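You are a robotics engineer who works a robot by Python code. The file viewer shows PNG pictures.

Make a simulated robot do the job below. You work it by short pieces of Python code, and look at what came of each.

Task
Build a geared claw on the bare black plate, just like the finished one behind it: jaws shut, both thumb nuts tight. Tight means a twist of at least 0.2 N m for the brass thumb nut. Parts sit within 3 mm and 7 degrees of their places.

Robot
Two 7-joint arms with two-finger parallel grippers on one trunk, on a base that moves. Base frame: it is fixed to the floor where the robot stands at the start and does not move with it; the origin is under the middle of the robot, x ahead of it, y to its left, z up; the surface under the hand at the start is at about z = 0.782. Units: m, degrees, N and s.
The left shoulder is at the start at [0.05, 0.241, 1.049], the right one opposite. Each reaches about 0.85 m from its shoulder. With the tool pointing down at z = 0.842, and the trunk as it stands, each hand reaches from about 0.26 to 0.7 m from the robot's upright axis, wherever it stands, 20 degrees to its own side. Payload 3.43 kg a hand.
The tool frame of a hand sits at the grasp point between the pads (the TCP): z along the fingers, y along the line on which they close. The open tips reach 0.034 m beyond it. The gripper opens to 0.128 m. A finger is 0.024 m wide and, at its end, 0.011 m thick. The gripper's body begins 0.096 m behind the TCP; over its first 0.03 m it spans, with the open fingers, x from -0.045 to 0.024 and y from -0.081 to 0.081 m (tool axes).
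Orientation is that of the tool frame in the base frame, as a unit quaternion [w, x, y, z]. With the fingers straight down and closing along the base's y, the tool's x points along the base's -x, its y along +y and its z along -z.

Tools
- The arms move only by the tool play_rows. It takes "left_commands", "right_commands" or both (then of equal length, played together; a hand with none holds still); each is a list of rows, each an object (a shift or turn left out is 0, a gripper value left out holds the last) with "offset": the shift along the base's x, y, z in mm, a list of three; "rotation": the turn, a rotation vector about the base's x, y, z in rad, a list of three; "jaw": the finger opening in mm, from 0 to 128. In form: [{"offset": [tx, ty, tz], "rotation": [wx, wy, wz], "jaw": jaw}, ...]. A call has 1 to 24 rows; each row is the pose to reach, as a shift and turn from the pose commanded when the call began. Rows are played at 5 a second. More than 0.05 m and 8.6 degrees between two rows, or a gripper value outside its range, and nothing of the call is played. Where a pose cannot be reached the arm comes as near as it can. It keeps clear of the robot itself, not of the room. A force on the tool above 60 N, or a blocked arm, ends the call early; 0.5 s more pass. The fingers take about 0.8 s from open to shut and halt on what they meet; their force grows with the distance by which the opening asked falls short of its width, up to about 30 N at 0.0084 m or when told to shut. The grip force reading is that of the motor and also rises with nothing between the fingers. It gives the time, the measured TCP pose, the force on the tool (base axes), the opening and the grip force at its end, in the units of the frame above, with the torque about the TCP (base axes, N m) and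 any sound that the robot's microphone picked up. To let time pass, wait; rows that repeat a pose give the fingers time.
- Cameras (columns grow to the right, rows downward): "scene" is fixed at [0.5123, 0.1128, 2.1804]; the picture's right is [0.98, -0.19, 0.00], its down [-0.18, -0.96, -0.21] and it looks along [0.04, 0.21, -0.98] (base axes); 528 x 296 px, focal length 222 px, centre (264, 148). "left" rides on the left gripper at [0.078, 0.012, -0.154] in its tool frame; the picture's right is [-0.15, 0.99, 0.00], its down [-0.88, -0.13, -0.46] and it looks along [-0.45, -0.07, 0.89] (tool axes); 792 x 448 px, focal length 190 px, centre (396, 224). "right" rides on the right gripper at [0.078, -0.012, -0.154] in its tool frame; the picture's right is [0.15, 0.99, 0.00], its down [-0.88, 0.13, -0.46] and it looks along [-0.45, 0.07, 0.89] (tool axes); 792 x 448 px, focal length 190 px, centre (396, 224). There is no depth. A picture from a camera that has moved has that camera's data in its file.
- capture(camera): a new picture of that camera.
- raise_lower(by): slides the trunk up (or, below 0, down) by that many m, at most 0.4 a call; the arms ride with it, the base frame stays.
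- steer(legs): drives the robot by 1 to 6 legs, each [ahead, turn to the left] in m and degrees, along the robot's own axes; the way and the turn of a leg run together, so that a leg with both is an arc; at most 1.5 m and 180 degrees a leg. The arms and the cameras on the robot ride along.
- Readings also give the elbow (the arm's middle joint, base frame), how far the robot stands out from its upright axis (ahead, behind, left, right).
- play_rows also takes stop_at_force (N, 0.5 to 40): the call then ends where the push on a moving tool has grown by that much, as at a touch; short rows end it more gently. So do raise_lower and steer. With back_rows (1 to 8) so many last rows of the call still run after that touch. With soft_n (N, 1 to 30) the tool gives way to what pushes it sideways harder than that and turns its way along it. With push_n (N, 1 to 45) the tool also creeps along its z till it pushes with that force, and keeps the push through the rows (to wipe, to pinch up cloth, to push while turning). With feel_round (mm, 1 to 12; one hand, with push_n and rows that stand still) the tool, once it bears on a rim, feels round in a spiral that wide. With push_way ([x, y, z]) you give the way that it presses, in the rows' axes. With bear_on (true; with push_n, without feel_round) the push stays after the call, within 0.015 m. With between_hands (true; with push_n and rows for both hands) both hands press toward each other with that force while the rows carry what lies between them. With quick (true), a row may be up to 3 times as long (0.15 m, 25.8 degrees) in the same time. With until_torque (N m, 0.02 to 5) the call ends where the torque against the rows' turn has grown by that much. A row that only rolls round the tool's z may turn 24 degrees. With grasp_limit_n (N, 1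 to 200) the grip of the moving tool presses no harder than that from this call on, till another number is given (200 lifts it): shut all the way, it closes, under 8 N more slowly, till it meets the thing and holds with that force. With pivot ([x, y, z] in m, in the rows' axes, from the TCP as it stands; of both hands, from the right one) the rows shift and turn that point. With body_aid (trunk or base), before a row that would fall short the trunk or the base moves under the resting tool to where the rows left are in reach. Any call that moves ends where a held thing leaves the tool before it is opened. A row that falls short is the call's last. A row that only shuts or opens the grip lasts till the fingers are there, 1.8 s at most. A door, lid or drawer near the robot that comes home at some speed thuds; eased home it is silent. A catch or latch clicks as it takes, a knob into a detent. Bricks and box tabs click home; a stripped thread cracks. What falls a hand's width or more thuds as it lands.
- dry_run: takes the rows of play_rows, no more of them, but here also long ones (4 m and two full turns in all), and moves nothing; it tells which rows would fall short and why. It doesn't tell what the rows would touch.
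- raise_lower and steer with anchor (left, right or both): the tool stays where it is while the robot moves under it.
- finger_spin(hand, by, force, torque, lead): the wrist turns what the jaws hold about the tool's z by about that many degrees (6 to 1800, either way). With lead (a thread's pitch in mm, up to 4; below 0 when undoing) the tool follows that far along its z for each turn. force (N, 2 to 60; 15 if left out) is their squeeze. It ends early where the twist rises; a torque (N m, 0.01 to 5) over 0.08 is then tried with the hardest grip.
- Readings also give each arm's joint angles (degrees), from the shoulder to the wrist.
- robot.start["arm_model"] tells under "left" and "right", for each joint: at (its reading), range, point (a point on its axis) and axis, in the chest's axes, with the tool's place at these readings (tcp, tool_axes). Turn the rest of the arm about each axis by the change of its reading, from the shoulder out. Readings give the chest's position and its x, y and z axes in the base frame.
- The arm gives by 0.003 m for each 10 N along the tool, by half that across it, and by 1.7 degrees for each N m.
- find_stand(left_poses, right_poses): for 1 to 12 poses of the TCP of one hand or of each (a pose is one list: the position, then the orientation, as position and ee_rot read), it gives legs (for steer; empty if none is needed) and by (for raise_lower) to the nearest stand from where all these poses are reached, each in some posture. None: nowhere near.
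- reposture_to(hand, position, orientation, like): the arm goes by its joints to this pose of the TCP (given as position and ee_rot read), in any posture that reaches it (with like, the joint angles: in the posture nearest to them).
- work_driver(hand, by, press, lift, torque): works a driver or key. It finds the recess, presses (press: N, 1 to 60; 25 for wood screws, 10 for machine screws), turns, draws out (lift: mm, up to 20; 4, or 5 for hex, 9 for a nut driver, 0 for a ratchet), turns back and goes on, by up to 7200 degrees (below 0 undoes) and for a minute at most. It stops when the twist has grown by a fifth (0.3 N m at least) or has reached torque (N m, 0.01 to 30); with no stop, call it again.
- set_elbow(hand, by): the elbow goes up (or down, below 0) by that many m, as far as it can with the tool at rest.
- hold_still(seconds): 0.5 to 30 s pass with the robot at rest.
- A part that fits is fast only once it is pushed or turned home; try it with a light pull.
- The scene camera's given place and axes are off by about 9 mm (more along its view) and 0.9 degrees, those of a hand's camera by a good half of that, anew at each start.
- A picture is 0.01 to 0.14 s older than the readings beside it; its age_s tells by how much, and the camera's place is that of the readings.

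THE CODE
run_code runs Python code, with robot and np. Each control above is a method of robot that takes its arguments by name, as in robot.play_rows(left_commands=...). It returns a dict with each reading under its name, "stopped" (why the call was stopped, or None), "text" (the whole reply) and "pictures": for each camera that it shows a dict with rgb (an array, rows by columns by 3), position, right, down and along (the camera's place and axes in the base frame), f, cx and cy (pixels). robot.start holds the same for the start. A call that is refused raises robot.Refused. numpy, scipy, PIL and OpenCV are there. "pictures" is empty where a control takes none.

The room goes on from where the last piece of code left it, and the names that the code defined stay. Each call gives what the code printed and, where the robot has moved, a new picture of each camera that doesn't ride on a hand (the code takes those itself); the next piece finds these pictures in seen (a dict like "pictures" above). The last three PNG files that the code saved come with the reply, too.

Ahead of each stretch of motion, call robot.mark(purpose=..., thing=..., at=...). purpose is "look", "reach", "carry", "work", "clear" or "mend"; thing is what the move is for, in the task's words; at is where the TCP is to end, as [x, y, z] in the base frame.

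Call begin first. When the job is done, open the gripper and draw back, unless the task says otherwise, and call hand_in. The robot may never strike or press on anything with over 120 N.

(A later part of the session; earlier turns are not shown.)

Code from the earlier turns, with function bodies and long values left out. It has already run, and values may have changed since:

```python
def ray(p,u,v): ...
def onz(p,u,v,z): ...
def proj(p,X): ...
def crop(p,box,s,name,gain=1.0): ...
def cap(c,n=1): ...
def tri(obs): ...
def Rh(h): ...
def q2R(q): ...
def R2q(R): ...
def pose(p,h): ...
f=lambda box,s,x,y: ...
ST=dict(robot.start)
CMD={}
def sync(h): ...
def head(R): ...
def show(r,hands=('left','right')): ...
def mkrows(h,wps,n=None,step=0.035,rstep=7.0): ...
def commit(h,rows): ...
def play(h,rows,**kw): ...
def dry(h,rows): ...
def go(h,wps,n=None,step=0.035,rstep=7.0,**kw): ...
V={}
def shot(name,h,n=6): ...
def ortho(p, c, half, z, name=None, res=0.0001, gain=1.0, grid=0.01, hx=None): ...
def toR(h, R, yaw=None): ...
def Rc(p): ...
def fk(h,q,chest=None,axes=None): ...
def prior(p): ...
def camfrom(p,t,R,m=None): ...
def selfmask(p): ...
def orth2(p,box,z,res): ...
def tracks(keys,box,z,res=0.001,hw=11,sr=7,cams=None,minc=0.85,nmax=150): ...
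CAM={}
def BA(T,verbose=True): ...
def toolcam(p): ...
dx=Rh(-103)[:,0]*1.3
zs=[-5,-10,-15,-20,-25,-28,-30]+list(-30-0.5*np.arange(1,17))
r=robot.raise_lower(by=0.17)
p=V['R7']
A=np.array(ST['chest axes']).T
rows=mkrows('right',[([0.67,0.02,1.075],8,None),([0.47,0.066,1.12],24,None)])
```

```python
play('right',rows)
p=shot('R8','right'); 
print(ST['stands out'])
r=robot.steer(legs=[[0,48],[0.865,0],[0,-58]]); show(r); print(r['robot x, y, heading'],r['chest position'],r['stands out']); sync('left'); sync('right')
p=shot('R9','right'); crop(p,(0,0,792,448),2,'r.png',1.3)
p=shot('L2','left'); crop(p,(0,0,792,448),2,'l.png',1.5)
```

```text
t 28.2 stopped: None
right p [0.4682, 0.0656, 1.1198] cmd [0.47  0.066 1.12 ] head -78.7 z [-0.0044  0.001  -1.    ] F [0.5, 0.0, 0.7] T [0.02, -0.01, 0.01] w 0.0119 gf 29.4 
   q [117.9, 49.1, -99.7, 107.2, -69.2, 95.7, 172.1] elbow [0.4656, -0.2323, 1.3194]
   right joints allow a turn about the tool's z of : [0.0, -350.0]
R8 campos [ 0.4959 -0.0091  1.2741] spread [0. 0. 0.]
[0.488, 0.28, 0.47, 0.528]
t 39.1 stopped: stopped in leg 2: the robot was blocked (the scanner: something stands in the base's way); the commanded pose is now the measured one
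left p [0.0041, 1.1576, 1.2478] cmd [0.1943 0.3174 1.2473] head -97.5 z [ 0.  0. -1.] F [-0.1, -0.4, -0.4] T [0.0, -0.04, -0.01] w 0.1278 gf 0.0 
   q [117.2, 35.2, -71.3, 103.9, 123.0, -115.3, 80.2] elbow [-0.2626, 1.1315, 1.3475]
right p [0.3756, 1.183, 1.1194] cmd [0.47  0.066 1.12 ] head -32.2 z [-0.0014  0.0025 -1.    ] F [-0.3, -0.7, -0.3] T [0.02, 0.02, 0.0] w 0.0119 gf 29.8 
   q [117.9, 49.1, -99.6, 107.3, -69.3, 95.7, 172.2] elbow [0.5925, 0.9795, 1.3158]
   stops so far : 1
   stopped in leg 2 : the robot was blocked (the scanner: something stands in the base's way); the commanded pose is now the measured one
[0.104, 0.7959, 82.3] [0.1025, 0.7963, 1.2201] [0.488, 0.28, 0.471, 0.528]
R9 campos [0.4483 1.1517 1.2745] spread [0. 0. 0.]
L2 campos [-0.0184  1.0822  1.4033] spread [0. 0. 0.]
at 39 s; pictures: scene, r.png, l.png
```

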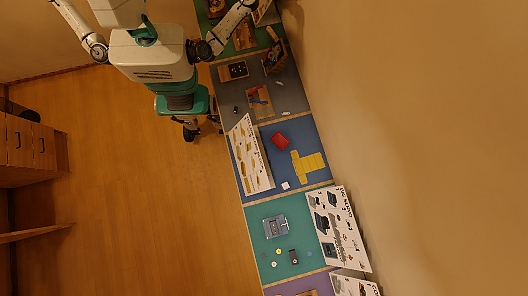

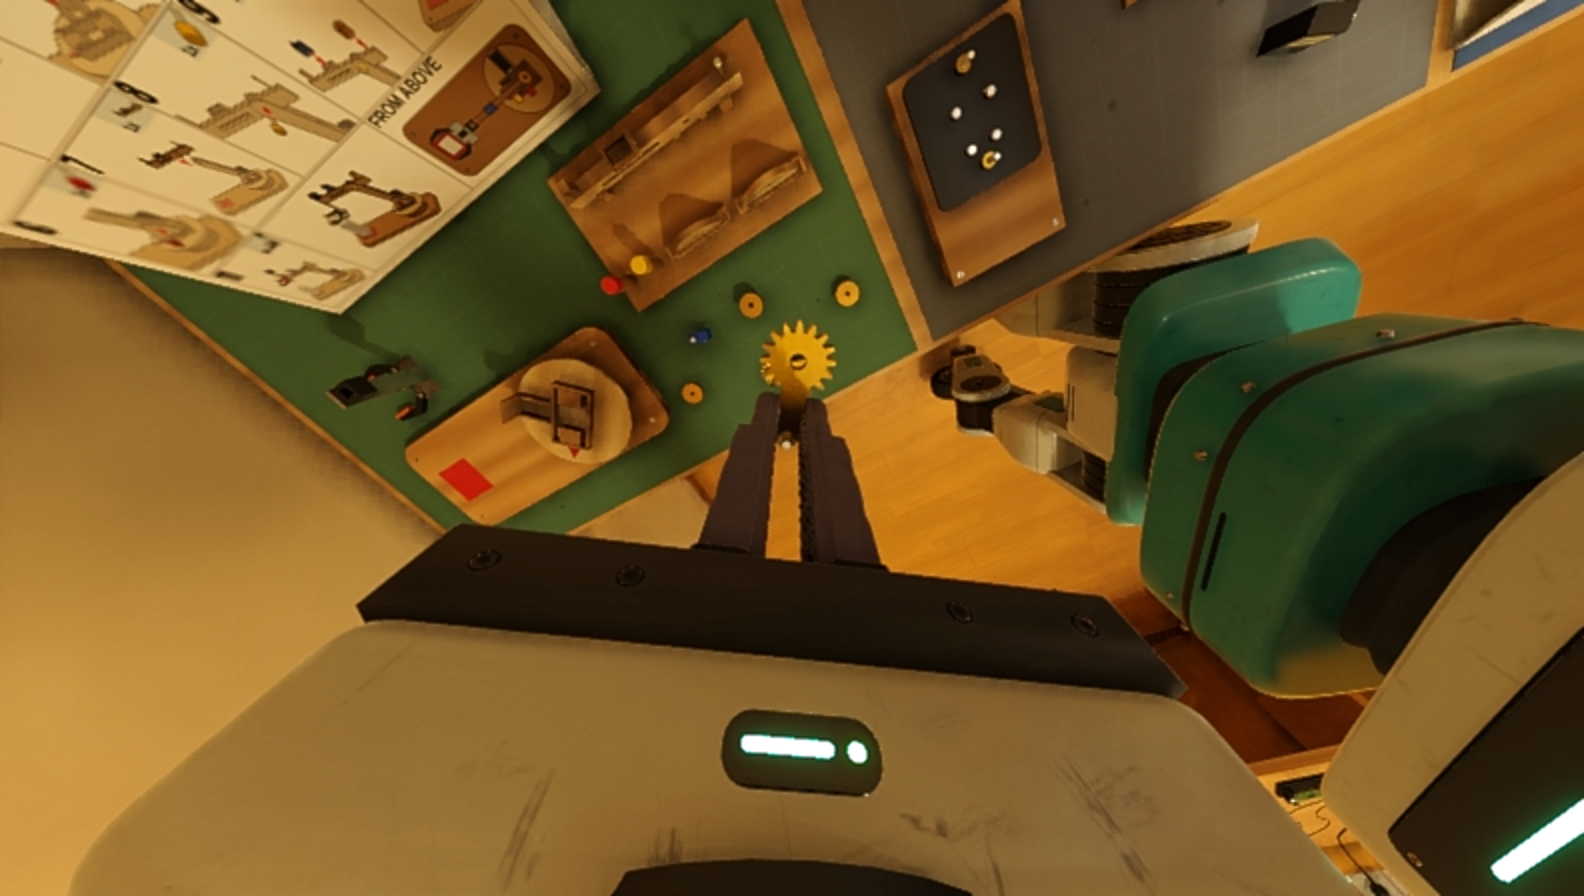

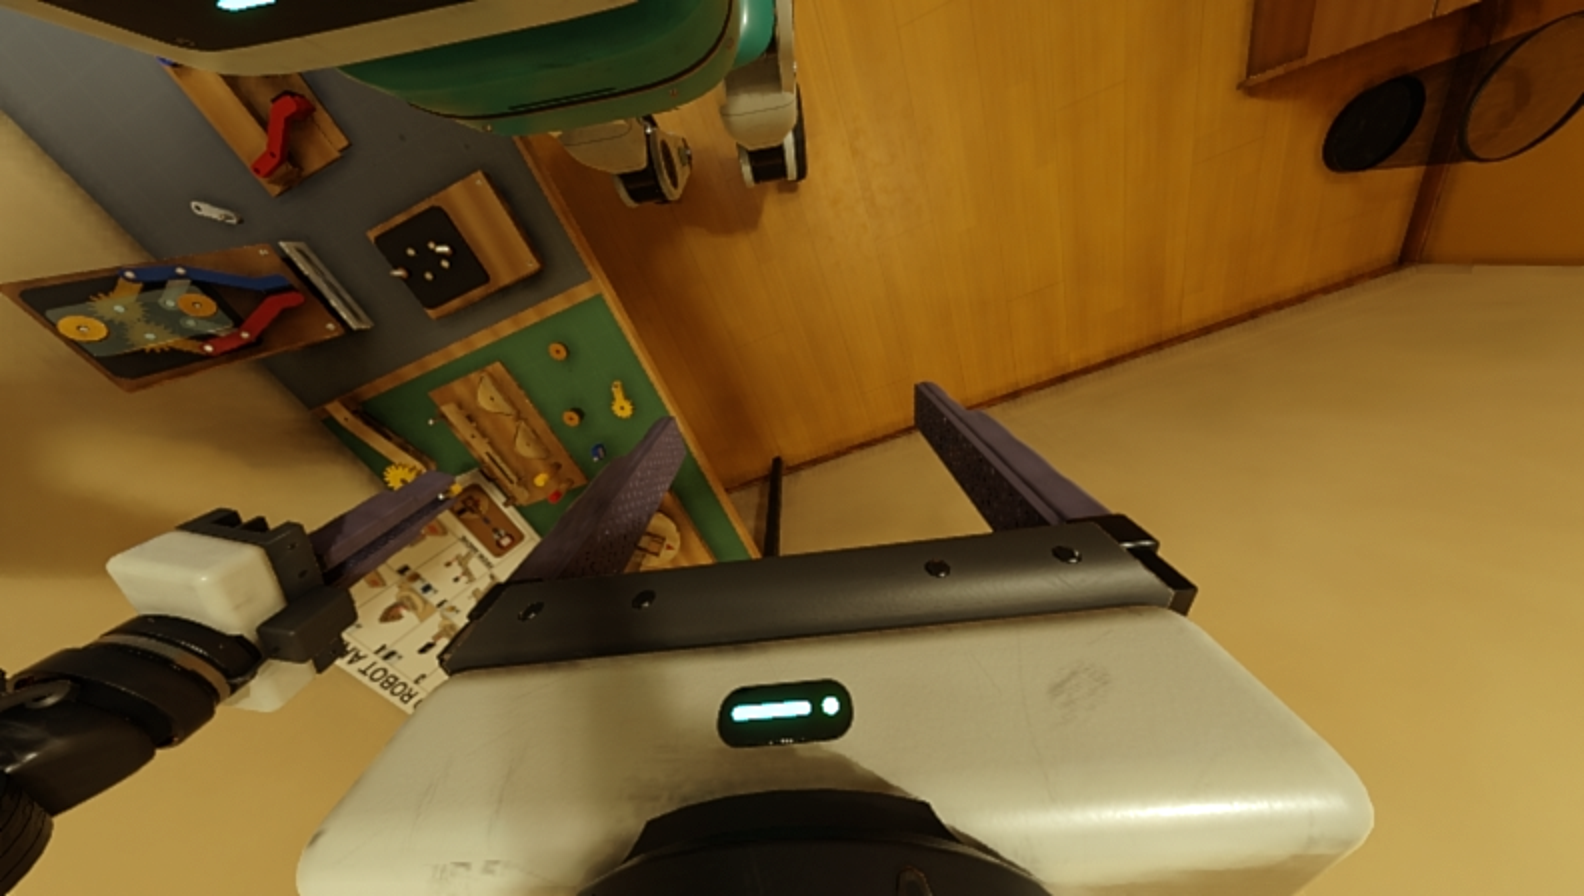

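```python
print(r['text'][-600:])
p=V['R9']; print('wheel',onz(p,470,190,.05),'edge',onz(p,460,177,.782),onz(p,600,106,.782),onz(p,790,16,.782))
print(onz(seen['scene'],188,137,.05),onz(seen['scene'],222,132,.05))
crop(V['L2'],(0,90,200,210),8,'l.png',1.9)
crop(V['R9'],(320,120,450,220),10,'r.png',1.4)
crop(V['L2'],(250,160,340,250),12,'z.png',1.9)
```

```text
-0.7, -0.3]
right_torque: [0.02, 0.02, 0.0]
right_gripper_width: 0.0119
right_gripper_force: 29.8
right_joint angles: [117.9, 49.1, -99.6, 107.3, -69.3, 95.7, 172.2]
right_elbow: [0.5925, 0.9795, 1.3158]
trunk travel left (down, up): [-0.39, 0.011]
robot x, y, heading: [0.104, 0.7959, 82.3]
stands out: [0.488, 0.28, 0.471, 0.528]
chest position: [0.1025, 0.7963, 1.2201]
chest axes: [[0.1314, 0.9913, 0.0], [-0.9913, 0.1314, 0.0], [0.0, 0.0, 1.0]]
stops so far: 1
stopped in leg 2: the robot was blocked (the scanner: something stands in the base's way); the commanded pose is now the measured one
wheel [-0.094   0.8525  0.05  ] edge [0.2748 1.0467 0.782 ] [0.3032 0.7225 0.782 ] [0.3197 0.4042 0.782 ]
[-0.1195  0.8185  0.05  ] [0.2191 0.8062 0.05  ]
at 39 s; pictures: l.png, r.png, z.png
```

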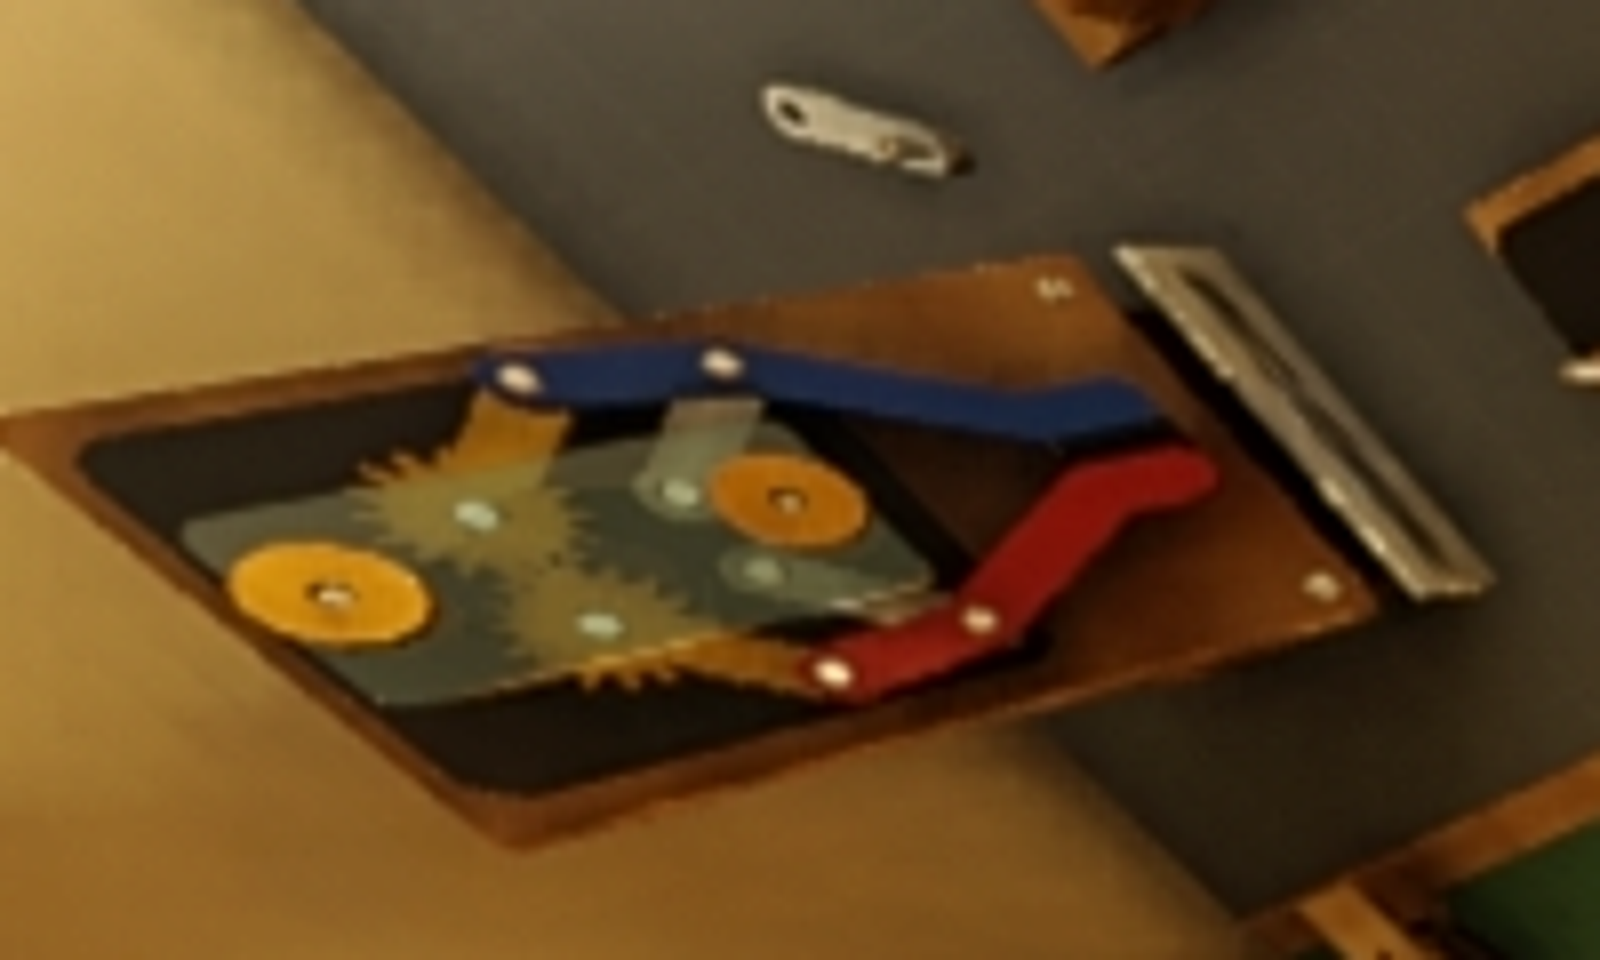

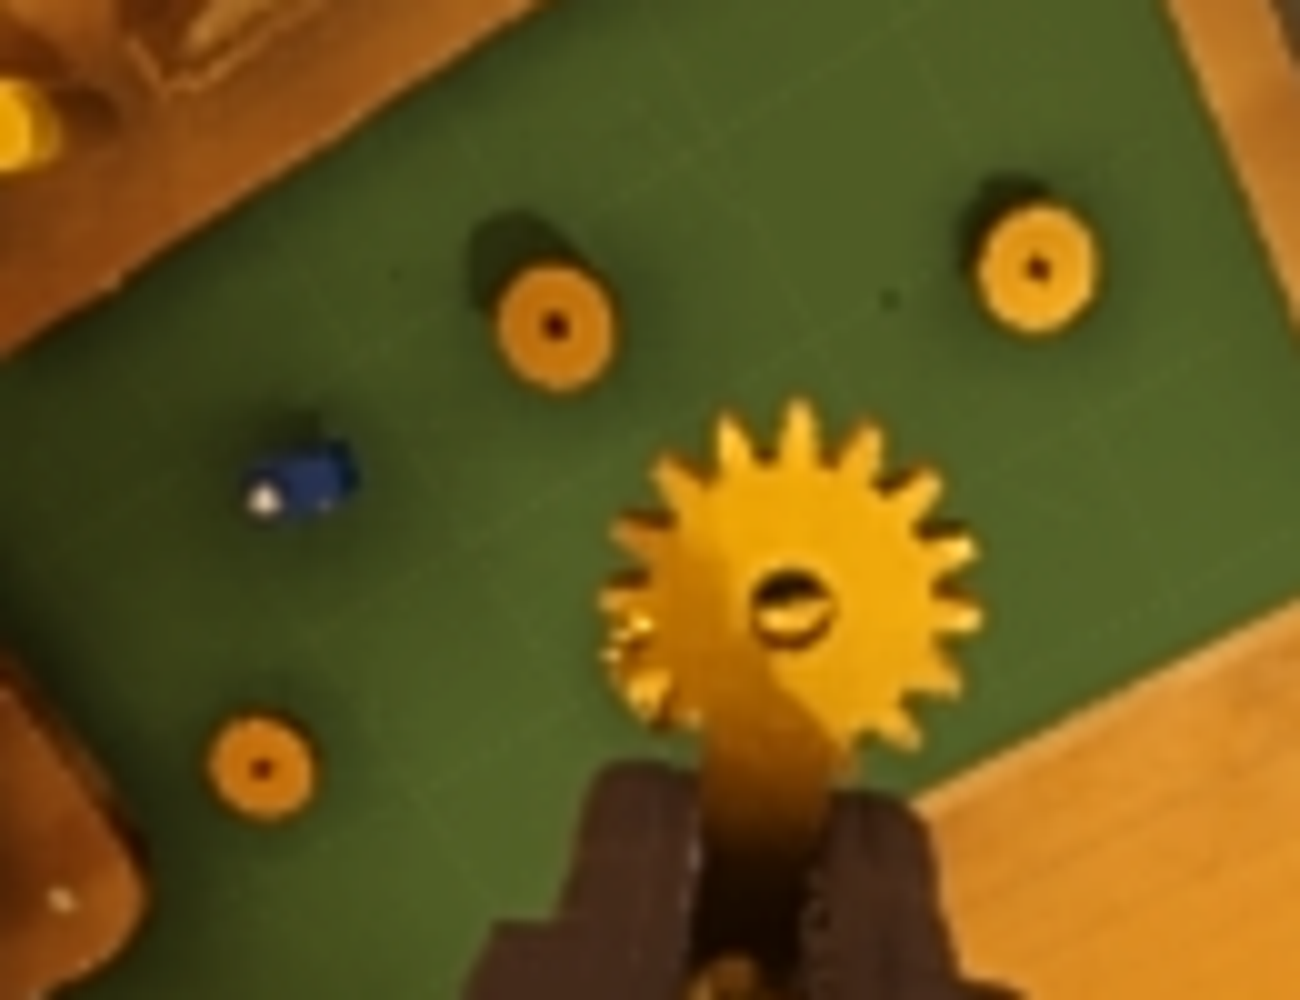

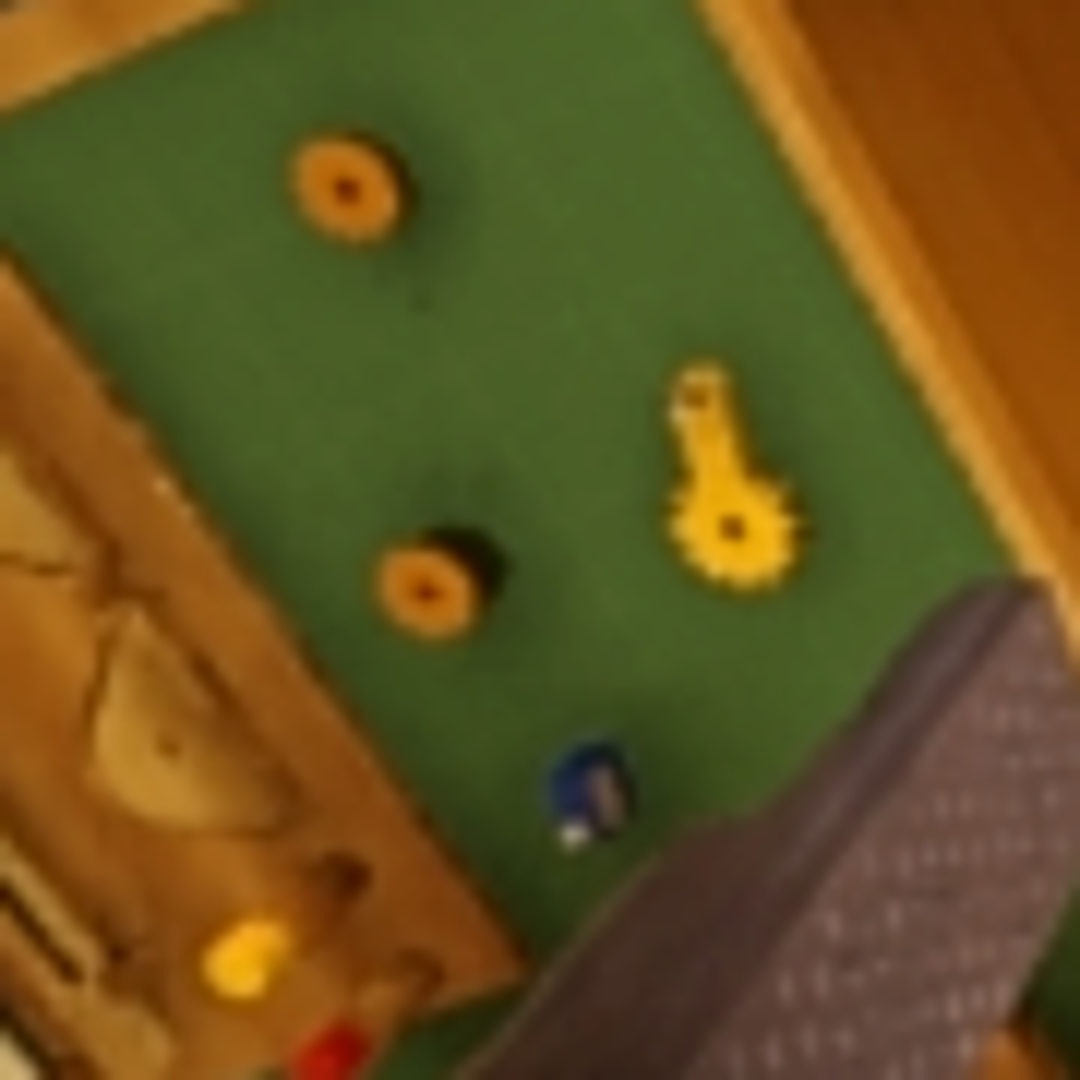

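```python
r=robot.steer(legs=[[0,-58]]); show(r); print(r['robot x, y, heading'],r['chest position'],r['stands out']); sync('left'); sync('right')
p=shot('R10','right'); crop(p,(0,0,792,448),2,'r.png',1.4)
p=shot('L3','left'); crop(p,(0,0,792,448),2,'l.png',1.6)
```

```text
t 41.4 stopped: stopped in leg 1: the robot was blocked (the scanner: something stands in the base's way); the commanded pose is now the measured one
left p [0.0167, 1.1603, 1.2478] cmd [0.0041 1.1576 1.2478] head -99.6 z [ 0.0013 -0.0015 -1.    ] F [-0.1, 0.7, 0.4] T [0.02, 0.0, -0.02] w 0.1278 gf 0.0 
   q [117.2, 35.2, -71.3, 103.9, 123.0, -115.3, 80.2] elbow [-0.2482, 1.1438, 1.3488]
right p [0.3883, 1.1738, 1.1191] cmd [0.3756 1.183  1.1194] head -34.1 z [-0.0038  0.0012 -1.    ] F [-0.4, -0.7, -0.3] T [0.02, 0.05, -0.02] w 0.0119 gf 29.7 
   q [117.9, 49.1, -99.6, 107.3, -69.3, 95.7, 172.2] elbow [0.5994, 0.9589, 1.3185]
   the trunk leant on something, up to 11 N : 
   stops so far : 2
   stopped in leg 1 : the robot was blocked (the scanner: something stands in the base's way); the commanded pose is now the measured one
[0.0988, 0.7965, 80.5] [0.1024, 0.7963, 1.2201] [0.488, 0.28, 0.471, 0.528]
R10 campos [0.4595 1.1398 1.2745] spread [0. 0. 0.]
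L3 campos [-0.0072  1.0868  1.4037] spread [0. 0. 0.]
at 41 s; pictures: scene, r.png, l.png
```

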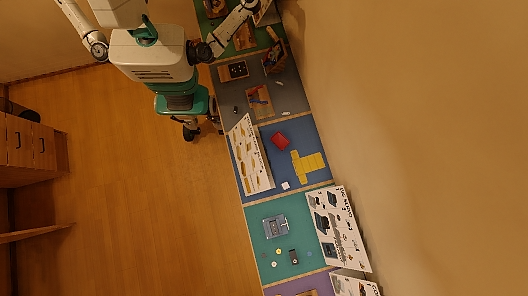

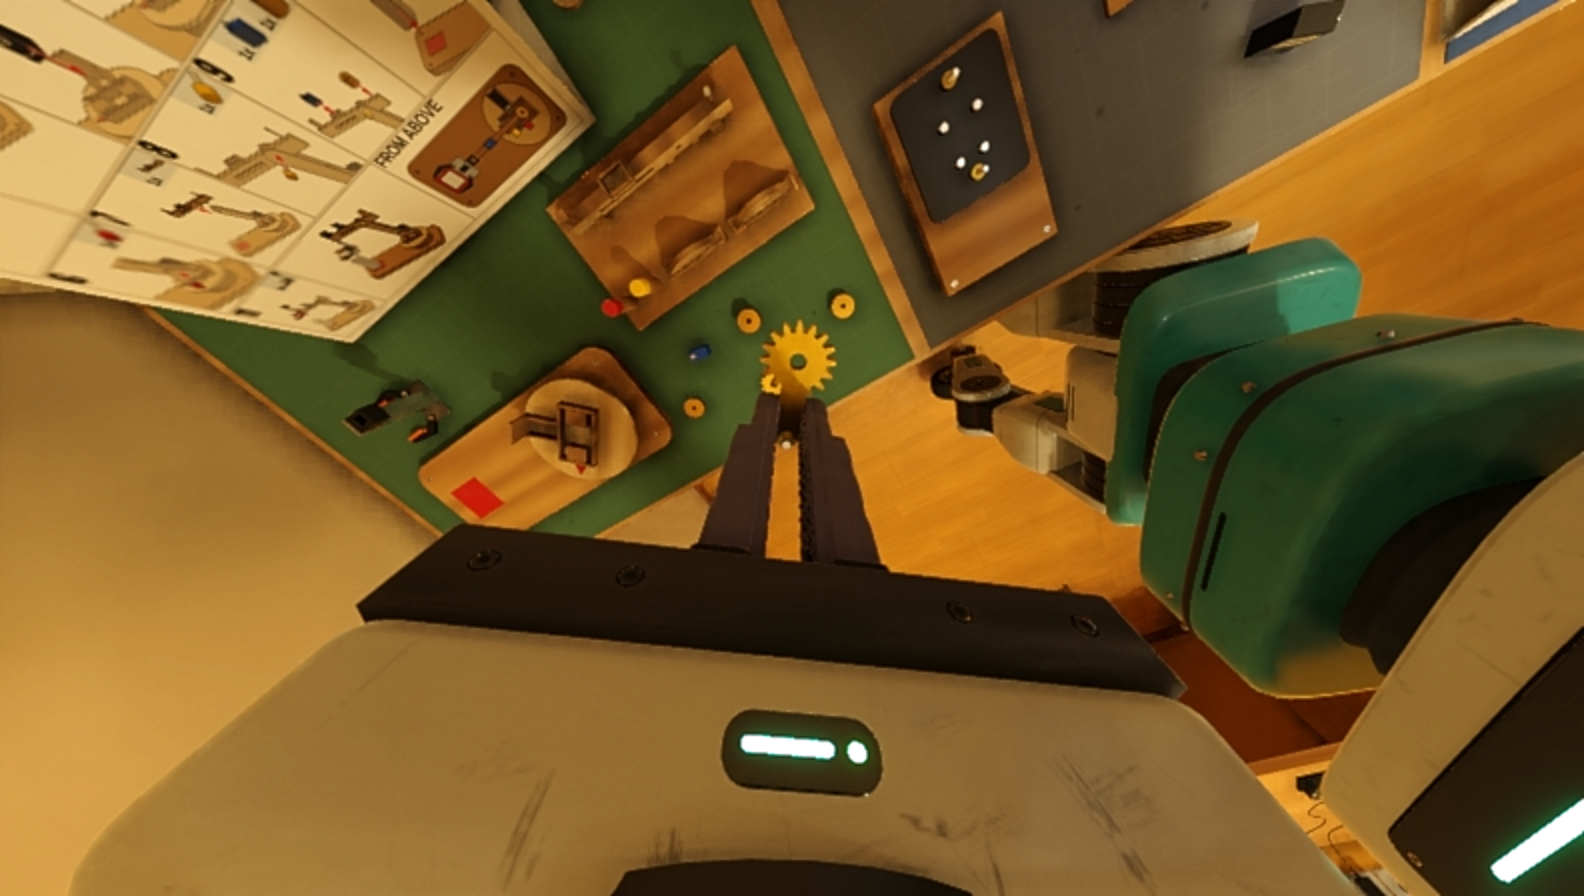

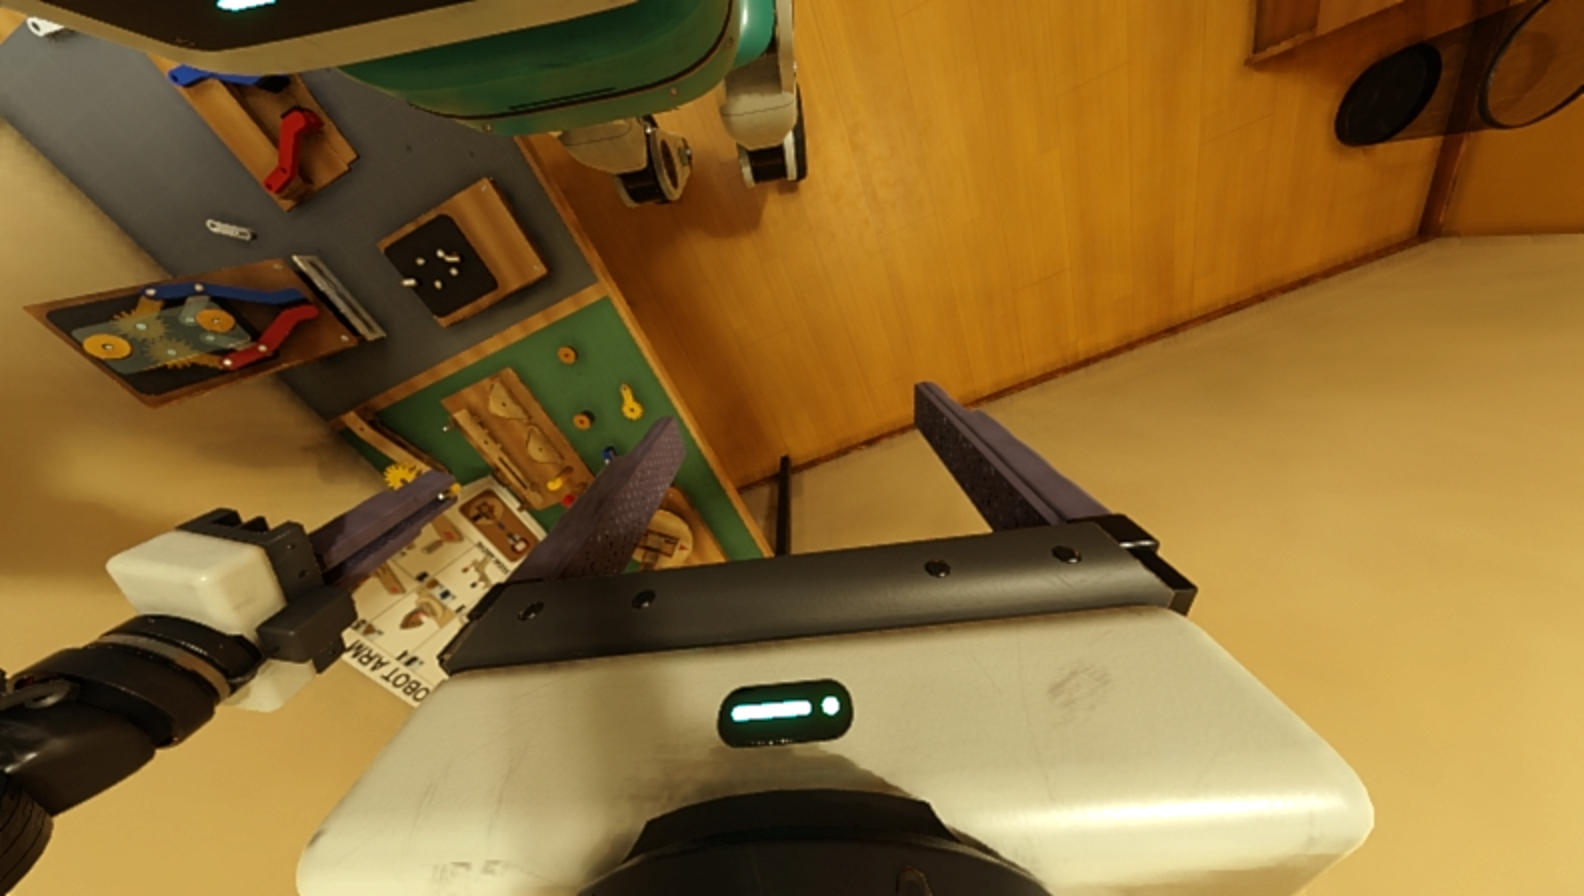

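```python
heldgear=[[x,y,z] for x in(-.02,.054) for y in(-.022,.022) for z in(.028,.035)]
for k in ['R6','R7','R8','R9','R10']: V[k]['held']=heldgear
T1=tracks(['L0','L1','R0','R1','R8','R7','R3','R5','R4'],(0.33,0.92,-0.55,0.4),0.784,res=0.0014,minc=0.8)
T2=tracks(['L2','L3','R9','R10'],(0.22,0.85,0.55,1.6),0.79,res=0.002,minc=0.75)
print(len(T1),len(T2)); BA(T1+T2)
ortho(CAM['L3'],(0.58,0.95),0.42,.79,'o.png',res=0.0006,gain=1.7,grid=0.05,hx=0.3);
ortho(CAM['R10'],(0.46,0.95),0.1,.81,'o2.png',res=0.00025,gain=1.5,grid=0.02,hx=0.14);
ortho(CAM['L3'],(0.46,0.95),0.1,.81,'o3.png',res=0.00025,gain=1.7,grid=0.02,hx=0.14);
```

```text
74 161
obs 537 med err 0.072
left mm [ 2.06 -2.35 -3.09] deg [ 0.42  0.21 -0.4 ] sd [1.47 1.34 2.98] [0.13 0.14 0.13]
right mm [-0.76  2.37  3.23] deg [ 0.07 -0.26  0.02] sd [0.48 0.41 2.96] [0.08 0.07 0.09]
L0 14 d [-0.02 -0.24  0.03] [-0.02 -0.    0.  ] T [0.3441 0.1441 1.0781] T-cmd [-0.51 -0.58  0.21]
L1 13 d [-0.3  -0.05 -0.01] [-0.02  0.05 -0.08] T [0.1952 0.318  1.0786] T-cmd [-0.02  0.2   0.47]
L2 66 d [ 0.17 -0.02 -0.09] [ 0.   -0.01  0.04] T [0.0041 1.1573 1.2485] T-cmd [-0.01 -0.31  0.66]
L3 67 d [-0.19  0.3   0.12] [0.04 0.01 0.06] T [0.0167 1.1608 1.2488] T-cmd [0.01 0.5  1.01]
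R0 9 d [ 0.24  0.26 -0.11] [ 0.03 -0.02  0.03] T [ 0.4213 -0.1303  0.9812] T-cmd [-0.21  0.12  0.42]
R1 25 d [-0.21 -0.01  0.21] [-0.02  0.03  0.04] T [ 0.5847 -0.0707  0.9289] T-cmd [-0.3  -0.73 -1.08]
R10 106 d [ 0.26 -0.27 -0.11] [-0.   -0.01 -0.1 ] T [0.3887 1.1734 1.1198] T-cmd [ 0.43 -0.38  0.69]
R3 21 d [ 0.08 -0.08  0.15] [ 0.01 -0.02 -0.  ] T [ 0.66   -0.0192  0.9111] T-cmd [0.   0.78 1.11]
R4 35 d [0.05 0.09 0.08] [0.   0.03 0.09] T [0.7048 0.0209 0.8512] T-cmd [0.26 1.88 1.18]
R5 28 d [ 0.44  0.06 -0.13] [ 0.01 -0.05 -0.18] T [0.7051 0.0191 0.8165] T-cmd [0.86 1.38 4.52]
R7 19 d [-0.49 -0.31 -0.21] [-0.01  0.02  0.03] T [0.7051 0.0188 0.9867] T-cmd [ 0.03 -0.85 -0.49]
R8 30 d [ 0.22  0.28 -0.02] [ 0.01 -0.02  0.04] T [0.4691 0.0656 1.1197] T-cmd [-0.93 -0.37 -0.27]
R9 104 d [-0.23 -0.    0.08] [-0.03  0.01  0.04] T [0.3757 1.1831 1.1201] T-cmd [0.07 0.1  0.67]
at 41 s; pictures: o.png, o2.png, o3.png
```

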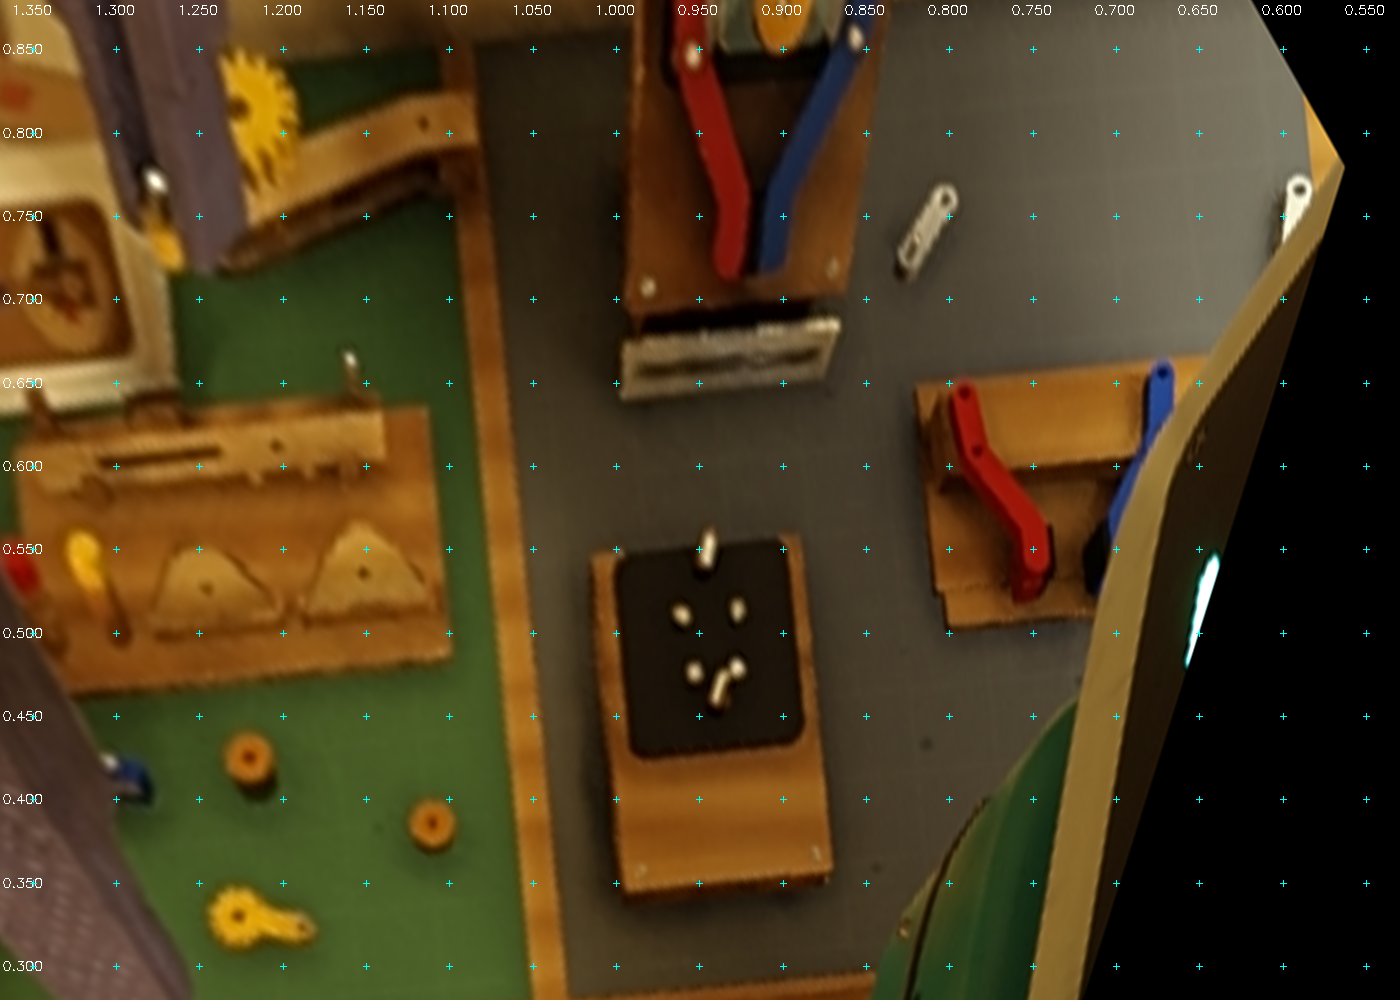

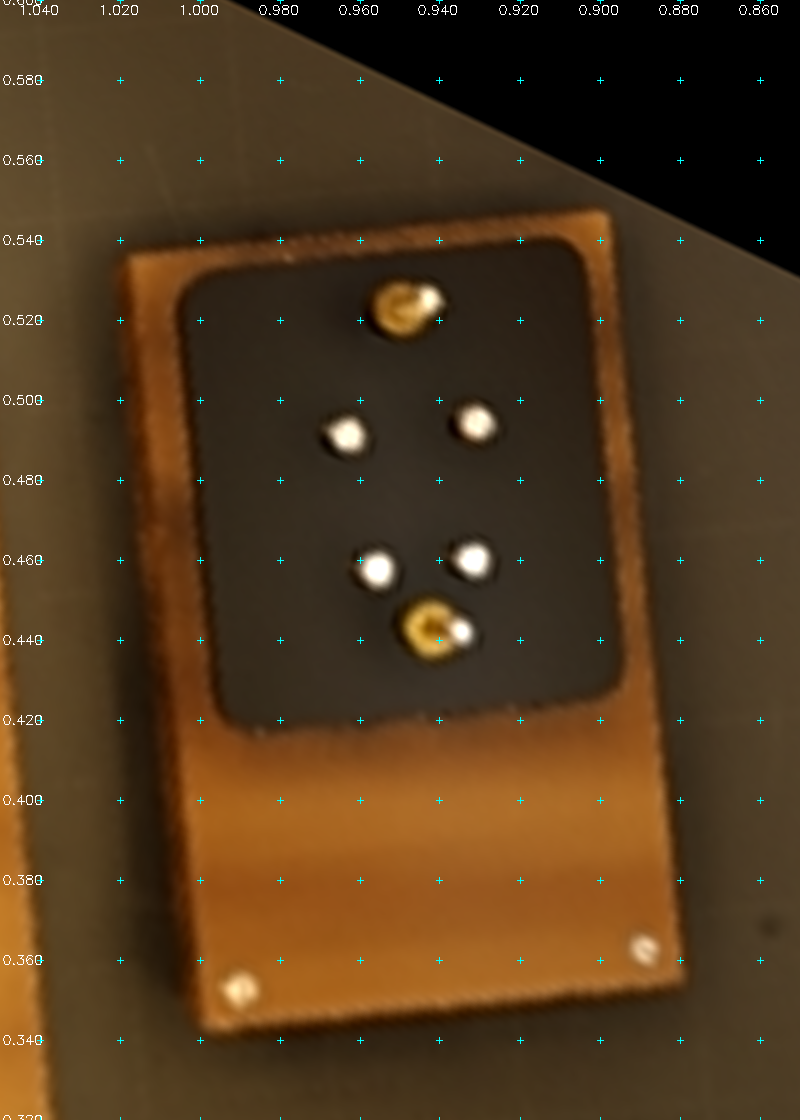

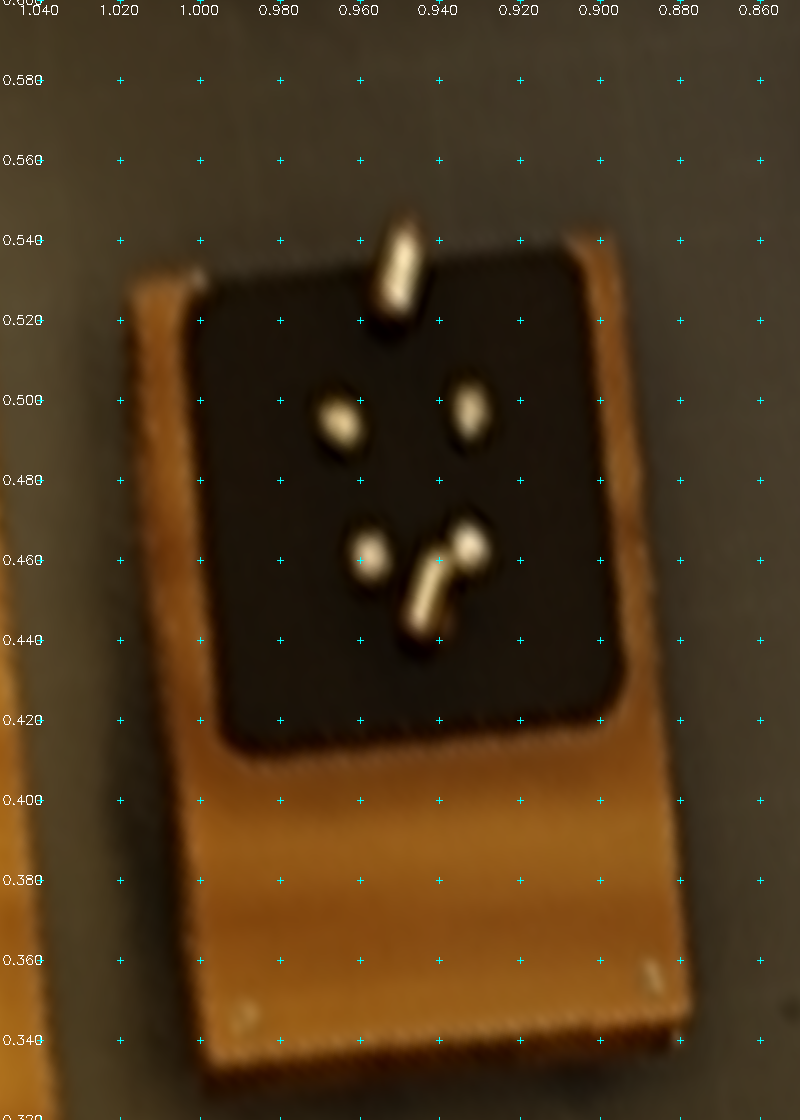

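```python
robot.mark(purpose='mend',thing='stand clear of the bench edge, carrying the yellow gear arm',at=[0.52,0.83,1.12])
r=robot.steer(legs=[[-0.25,0],[0.03,15],[0.25,0]]); show(r); print(r['robot x, y, heading'],r['chest position'],r['stands out']); sync('left'); sync('right')
print('dist',0.3649-np.dot(r['chest position'][:2],[.996,.087]))
p=shot('R11','right'); p['held']=heldgear; crop(p,(0,0,792,448),2,'r.png',1.4)
p=shot('L4','left'); crop(p,(0,0,792,448),2,'l.png',1.6)
```

```text
t 45.4 stopped: None
left p [-0.1376, 1.1727, 1.2478] cmd [0.0167 1.1603 1.2478] head -84.5 z [ 0.003  -0.0027 -1.    ] F [-0.4, 1.0, -0.2] T [-0.09, -0.03, 0.02] w 0.1278 gf 0.1 
   q [117.2, 35.1, -71.3, 103.8, 123.0, -115.3, 80.2] elbow [-0.3894, 1.0845, 1.3445]
right p [0.2189, 1.2817, 1.1183] cmd [0.3883 1.1738 1.1191] head -19.1 z [-0.0003 -0.002  -1.    ] F [-0.3, 1.3, -0.3] T [-0.03, 0.0, 0.0] w 0.0119 gf 30.3 
   q [117.8, 49.0, -99.6, 107.1, -69.2, 95.8, 172.2] elbow [0.4753, 1.1249, 1.3173]
   stops so far : 2
[0.0414, 0.8418, 95.6] [0.0375, 0.8416, 1.2187] [0.491, 0.28, 0.471, 0.527]
dist 0.2543308
R11 campos [0.2954 1.2666 1.2724] spread [0. 0. 0.]
L4 campos [-0.1424  1.0942  1.401 ] spread [0. 0. 0.]
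at 45 s; pictures: scene, r.png, l.png
```

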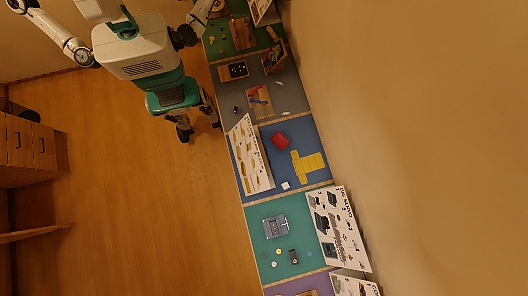

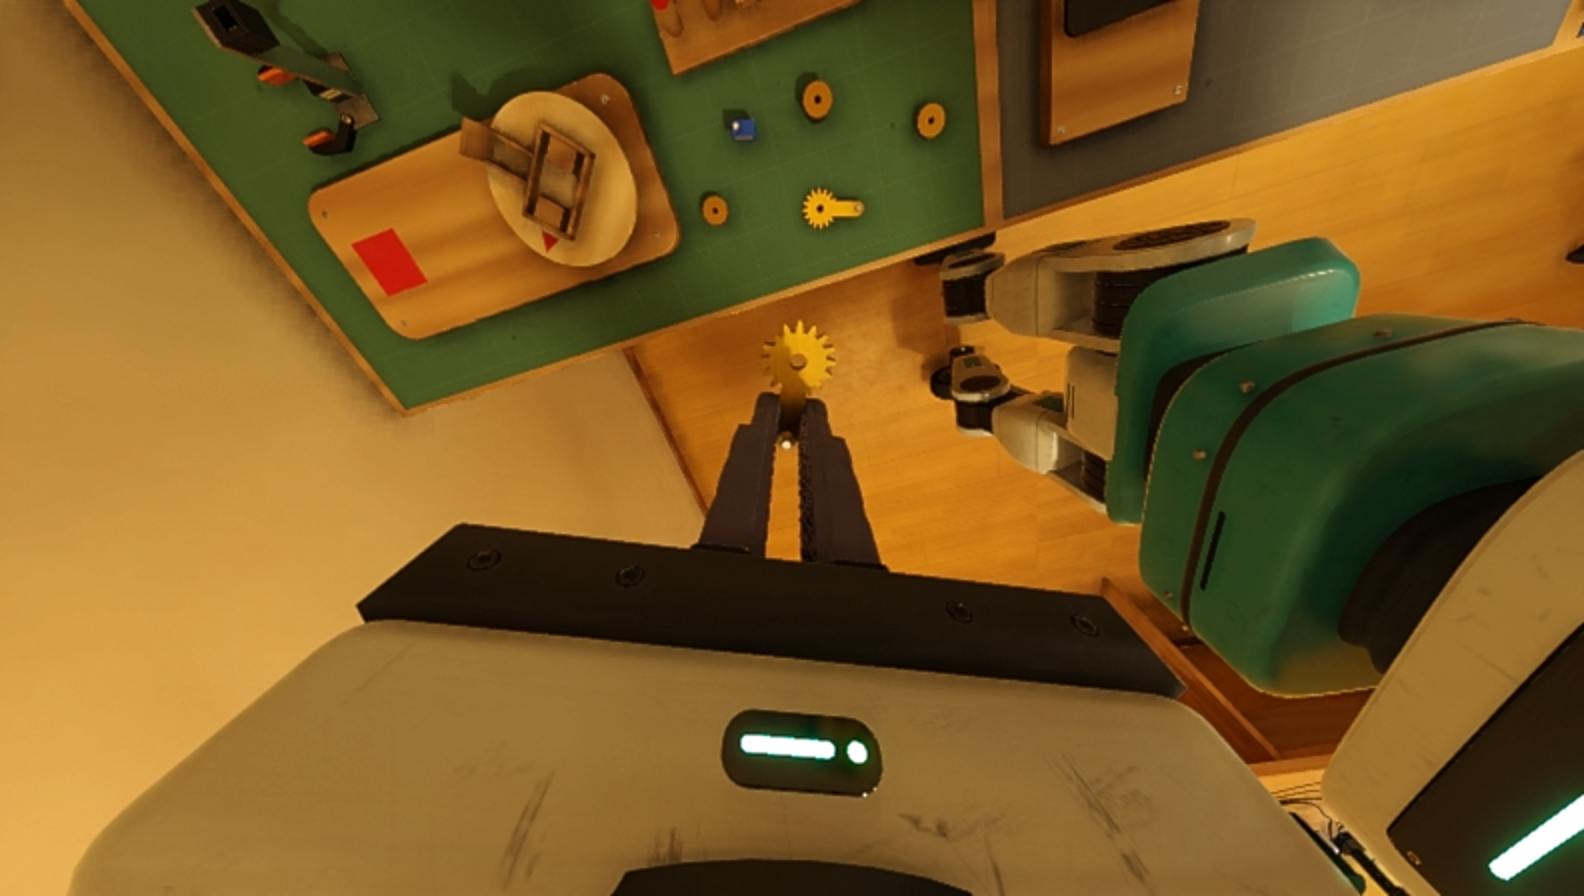

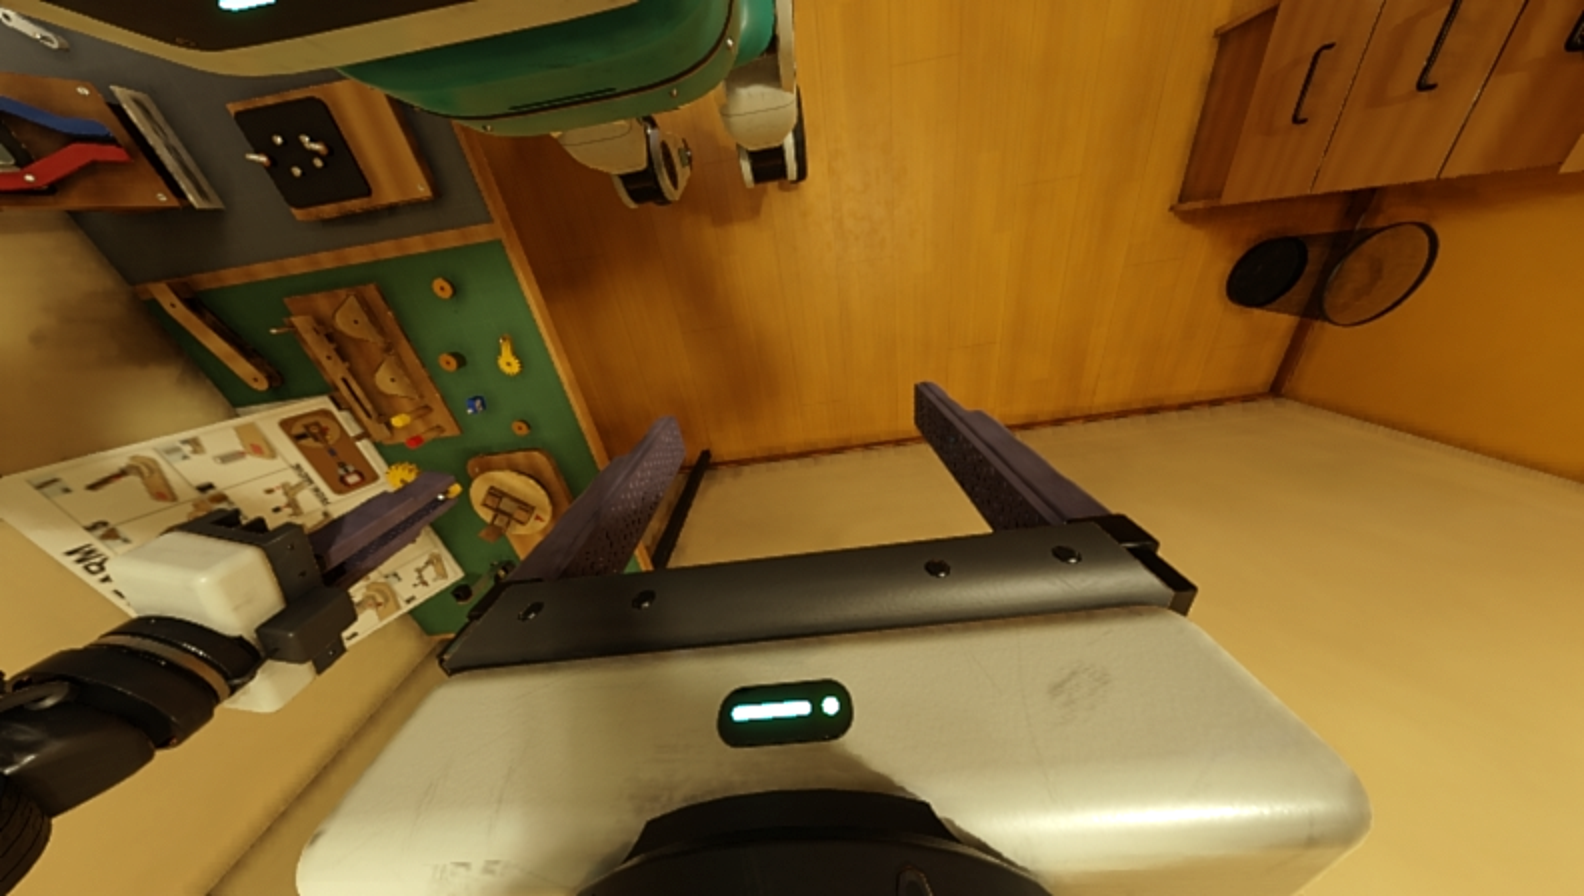

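```python
def rel(p):
    A=np.array(p['st']['chest axes']).T; c=np.array(p['st']['chest position'])*[1,1,0]; o=dict(p)
    o['position']=A.T@(p['position']-c)
    for k in('right','down','along'): o[k]=A.T@p[k]
    return o
a,b_,l_=rel(V['R7']),rel(V['R11']),rel(V['L4'])
print('inlay',tri([(a,675,51),(b_,586,118)]))
print('thigh tip',tri([(a,603,95),(b_,497,133)]))
print('knee R',tri([(l_,320,100),(b_,474,149)]))
print('knee L',tri([(l_,383,90),(b_,480,209)]))
print('hipbox',tri([(a,707,147),(b_,535,212)]))
print('green L',tri([(l_,380,28),(b_,558,260)]))
```

```text
inlay (array([-0.2338, -0.1114,  0.4609]), [array([ 31.7, -25.2]), array([-19. ,   9.9])])
thigh tip (array([ 0.0776, -0.1765,  0.5584]), [array([ 3.3, -4.9]), array([-2.4,  2.8])])
knee R (array([ 0.1239, -0.1385,  0.485 ]), [array([0. , 0.1]), array([ 0., -0.])])
knee L (array([0.1271, 0.1203, 0.4922]), [array([-0.3, -0.6]), array([-0.5,  0.2])])
hipbox (array([-0.0532,  0.1249,  0.5964]), [array([-4.1,  6.1]), array([ 2.9, -3.3])])
green L (array([0.0655, 0.1437, 0.8518]), [array([-2.5, -5.6]), array([-4.1,  1. ])])
at 45 s; pictures: none, as the robot has not moved
```

```python
robot.mark(purpose='carry',thing='yellow gear arm',at=[0.47,0.987,0.84])
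r=robot.steer(legs=[[0,-68]]); show(r); print(r['robot x, y, heading'],r['chest position'],r['stands out']); sync('left'); sync('right')
p=shot('R12','right'); p['held']=heldgear; crop(p,(0,0,792,448),2,'r.png',1.4)
p=shot('L5','left'); crop(p,(0,0,792,448),2,'l.png',1.6)
```

```text
t 48.9 stopped: None
left p [0.2785, 1.1269, 1.2477] cmd [-0.1376  1.1727  1.2478] head -152.5 z [-0.0015 -0.0024 -1.    ] F [-0.8, 0.4, -0.1] T [-0.01, -0.04, 0.01] w 0.1278 gf 0.0 
   q [117.2, 35.1, -71.3, 103.8, 123.0, -115.3, 80.2] elbow [0.1052, 1.3289, 1.3438]
right p [0.5119, 0.8378, 1.118] cmd [0.2189 1.2817 1.1183] head -87.1 z [ 0.0014  0.0014 -1.    ] F [0.4, -0.4, 0.1] T [0.01, 0.0, 0.01] w 0.0119 gf 30.1 
   q [117.8, 49.1, -99.5, 107.2, -69.3, 95.8, 172.2] elbow [0.4711, 0.5418, 1.3185]
   stops so far : 2
[0.0392, 0.839, 27.6] [0.0388, 0.8407, 1.219] [0.488, 0.28, 0.471, 0.527]
R12 campos [0.5274 0.7615 1.2744] spread [0. 0. 0.]
L5 campos [0.2036 1.1026 1.4026] spread [0. 0. 0.]
at 49 s; pictures: scene, r.png, l.png
```

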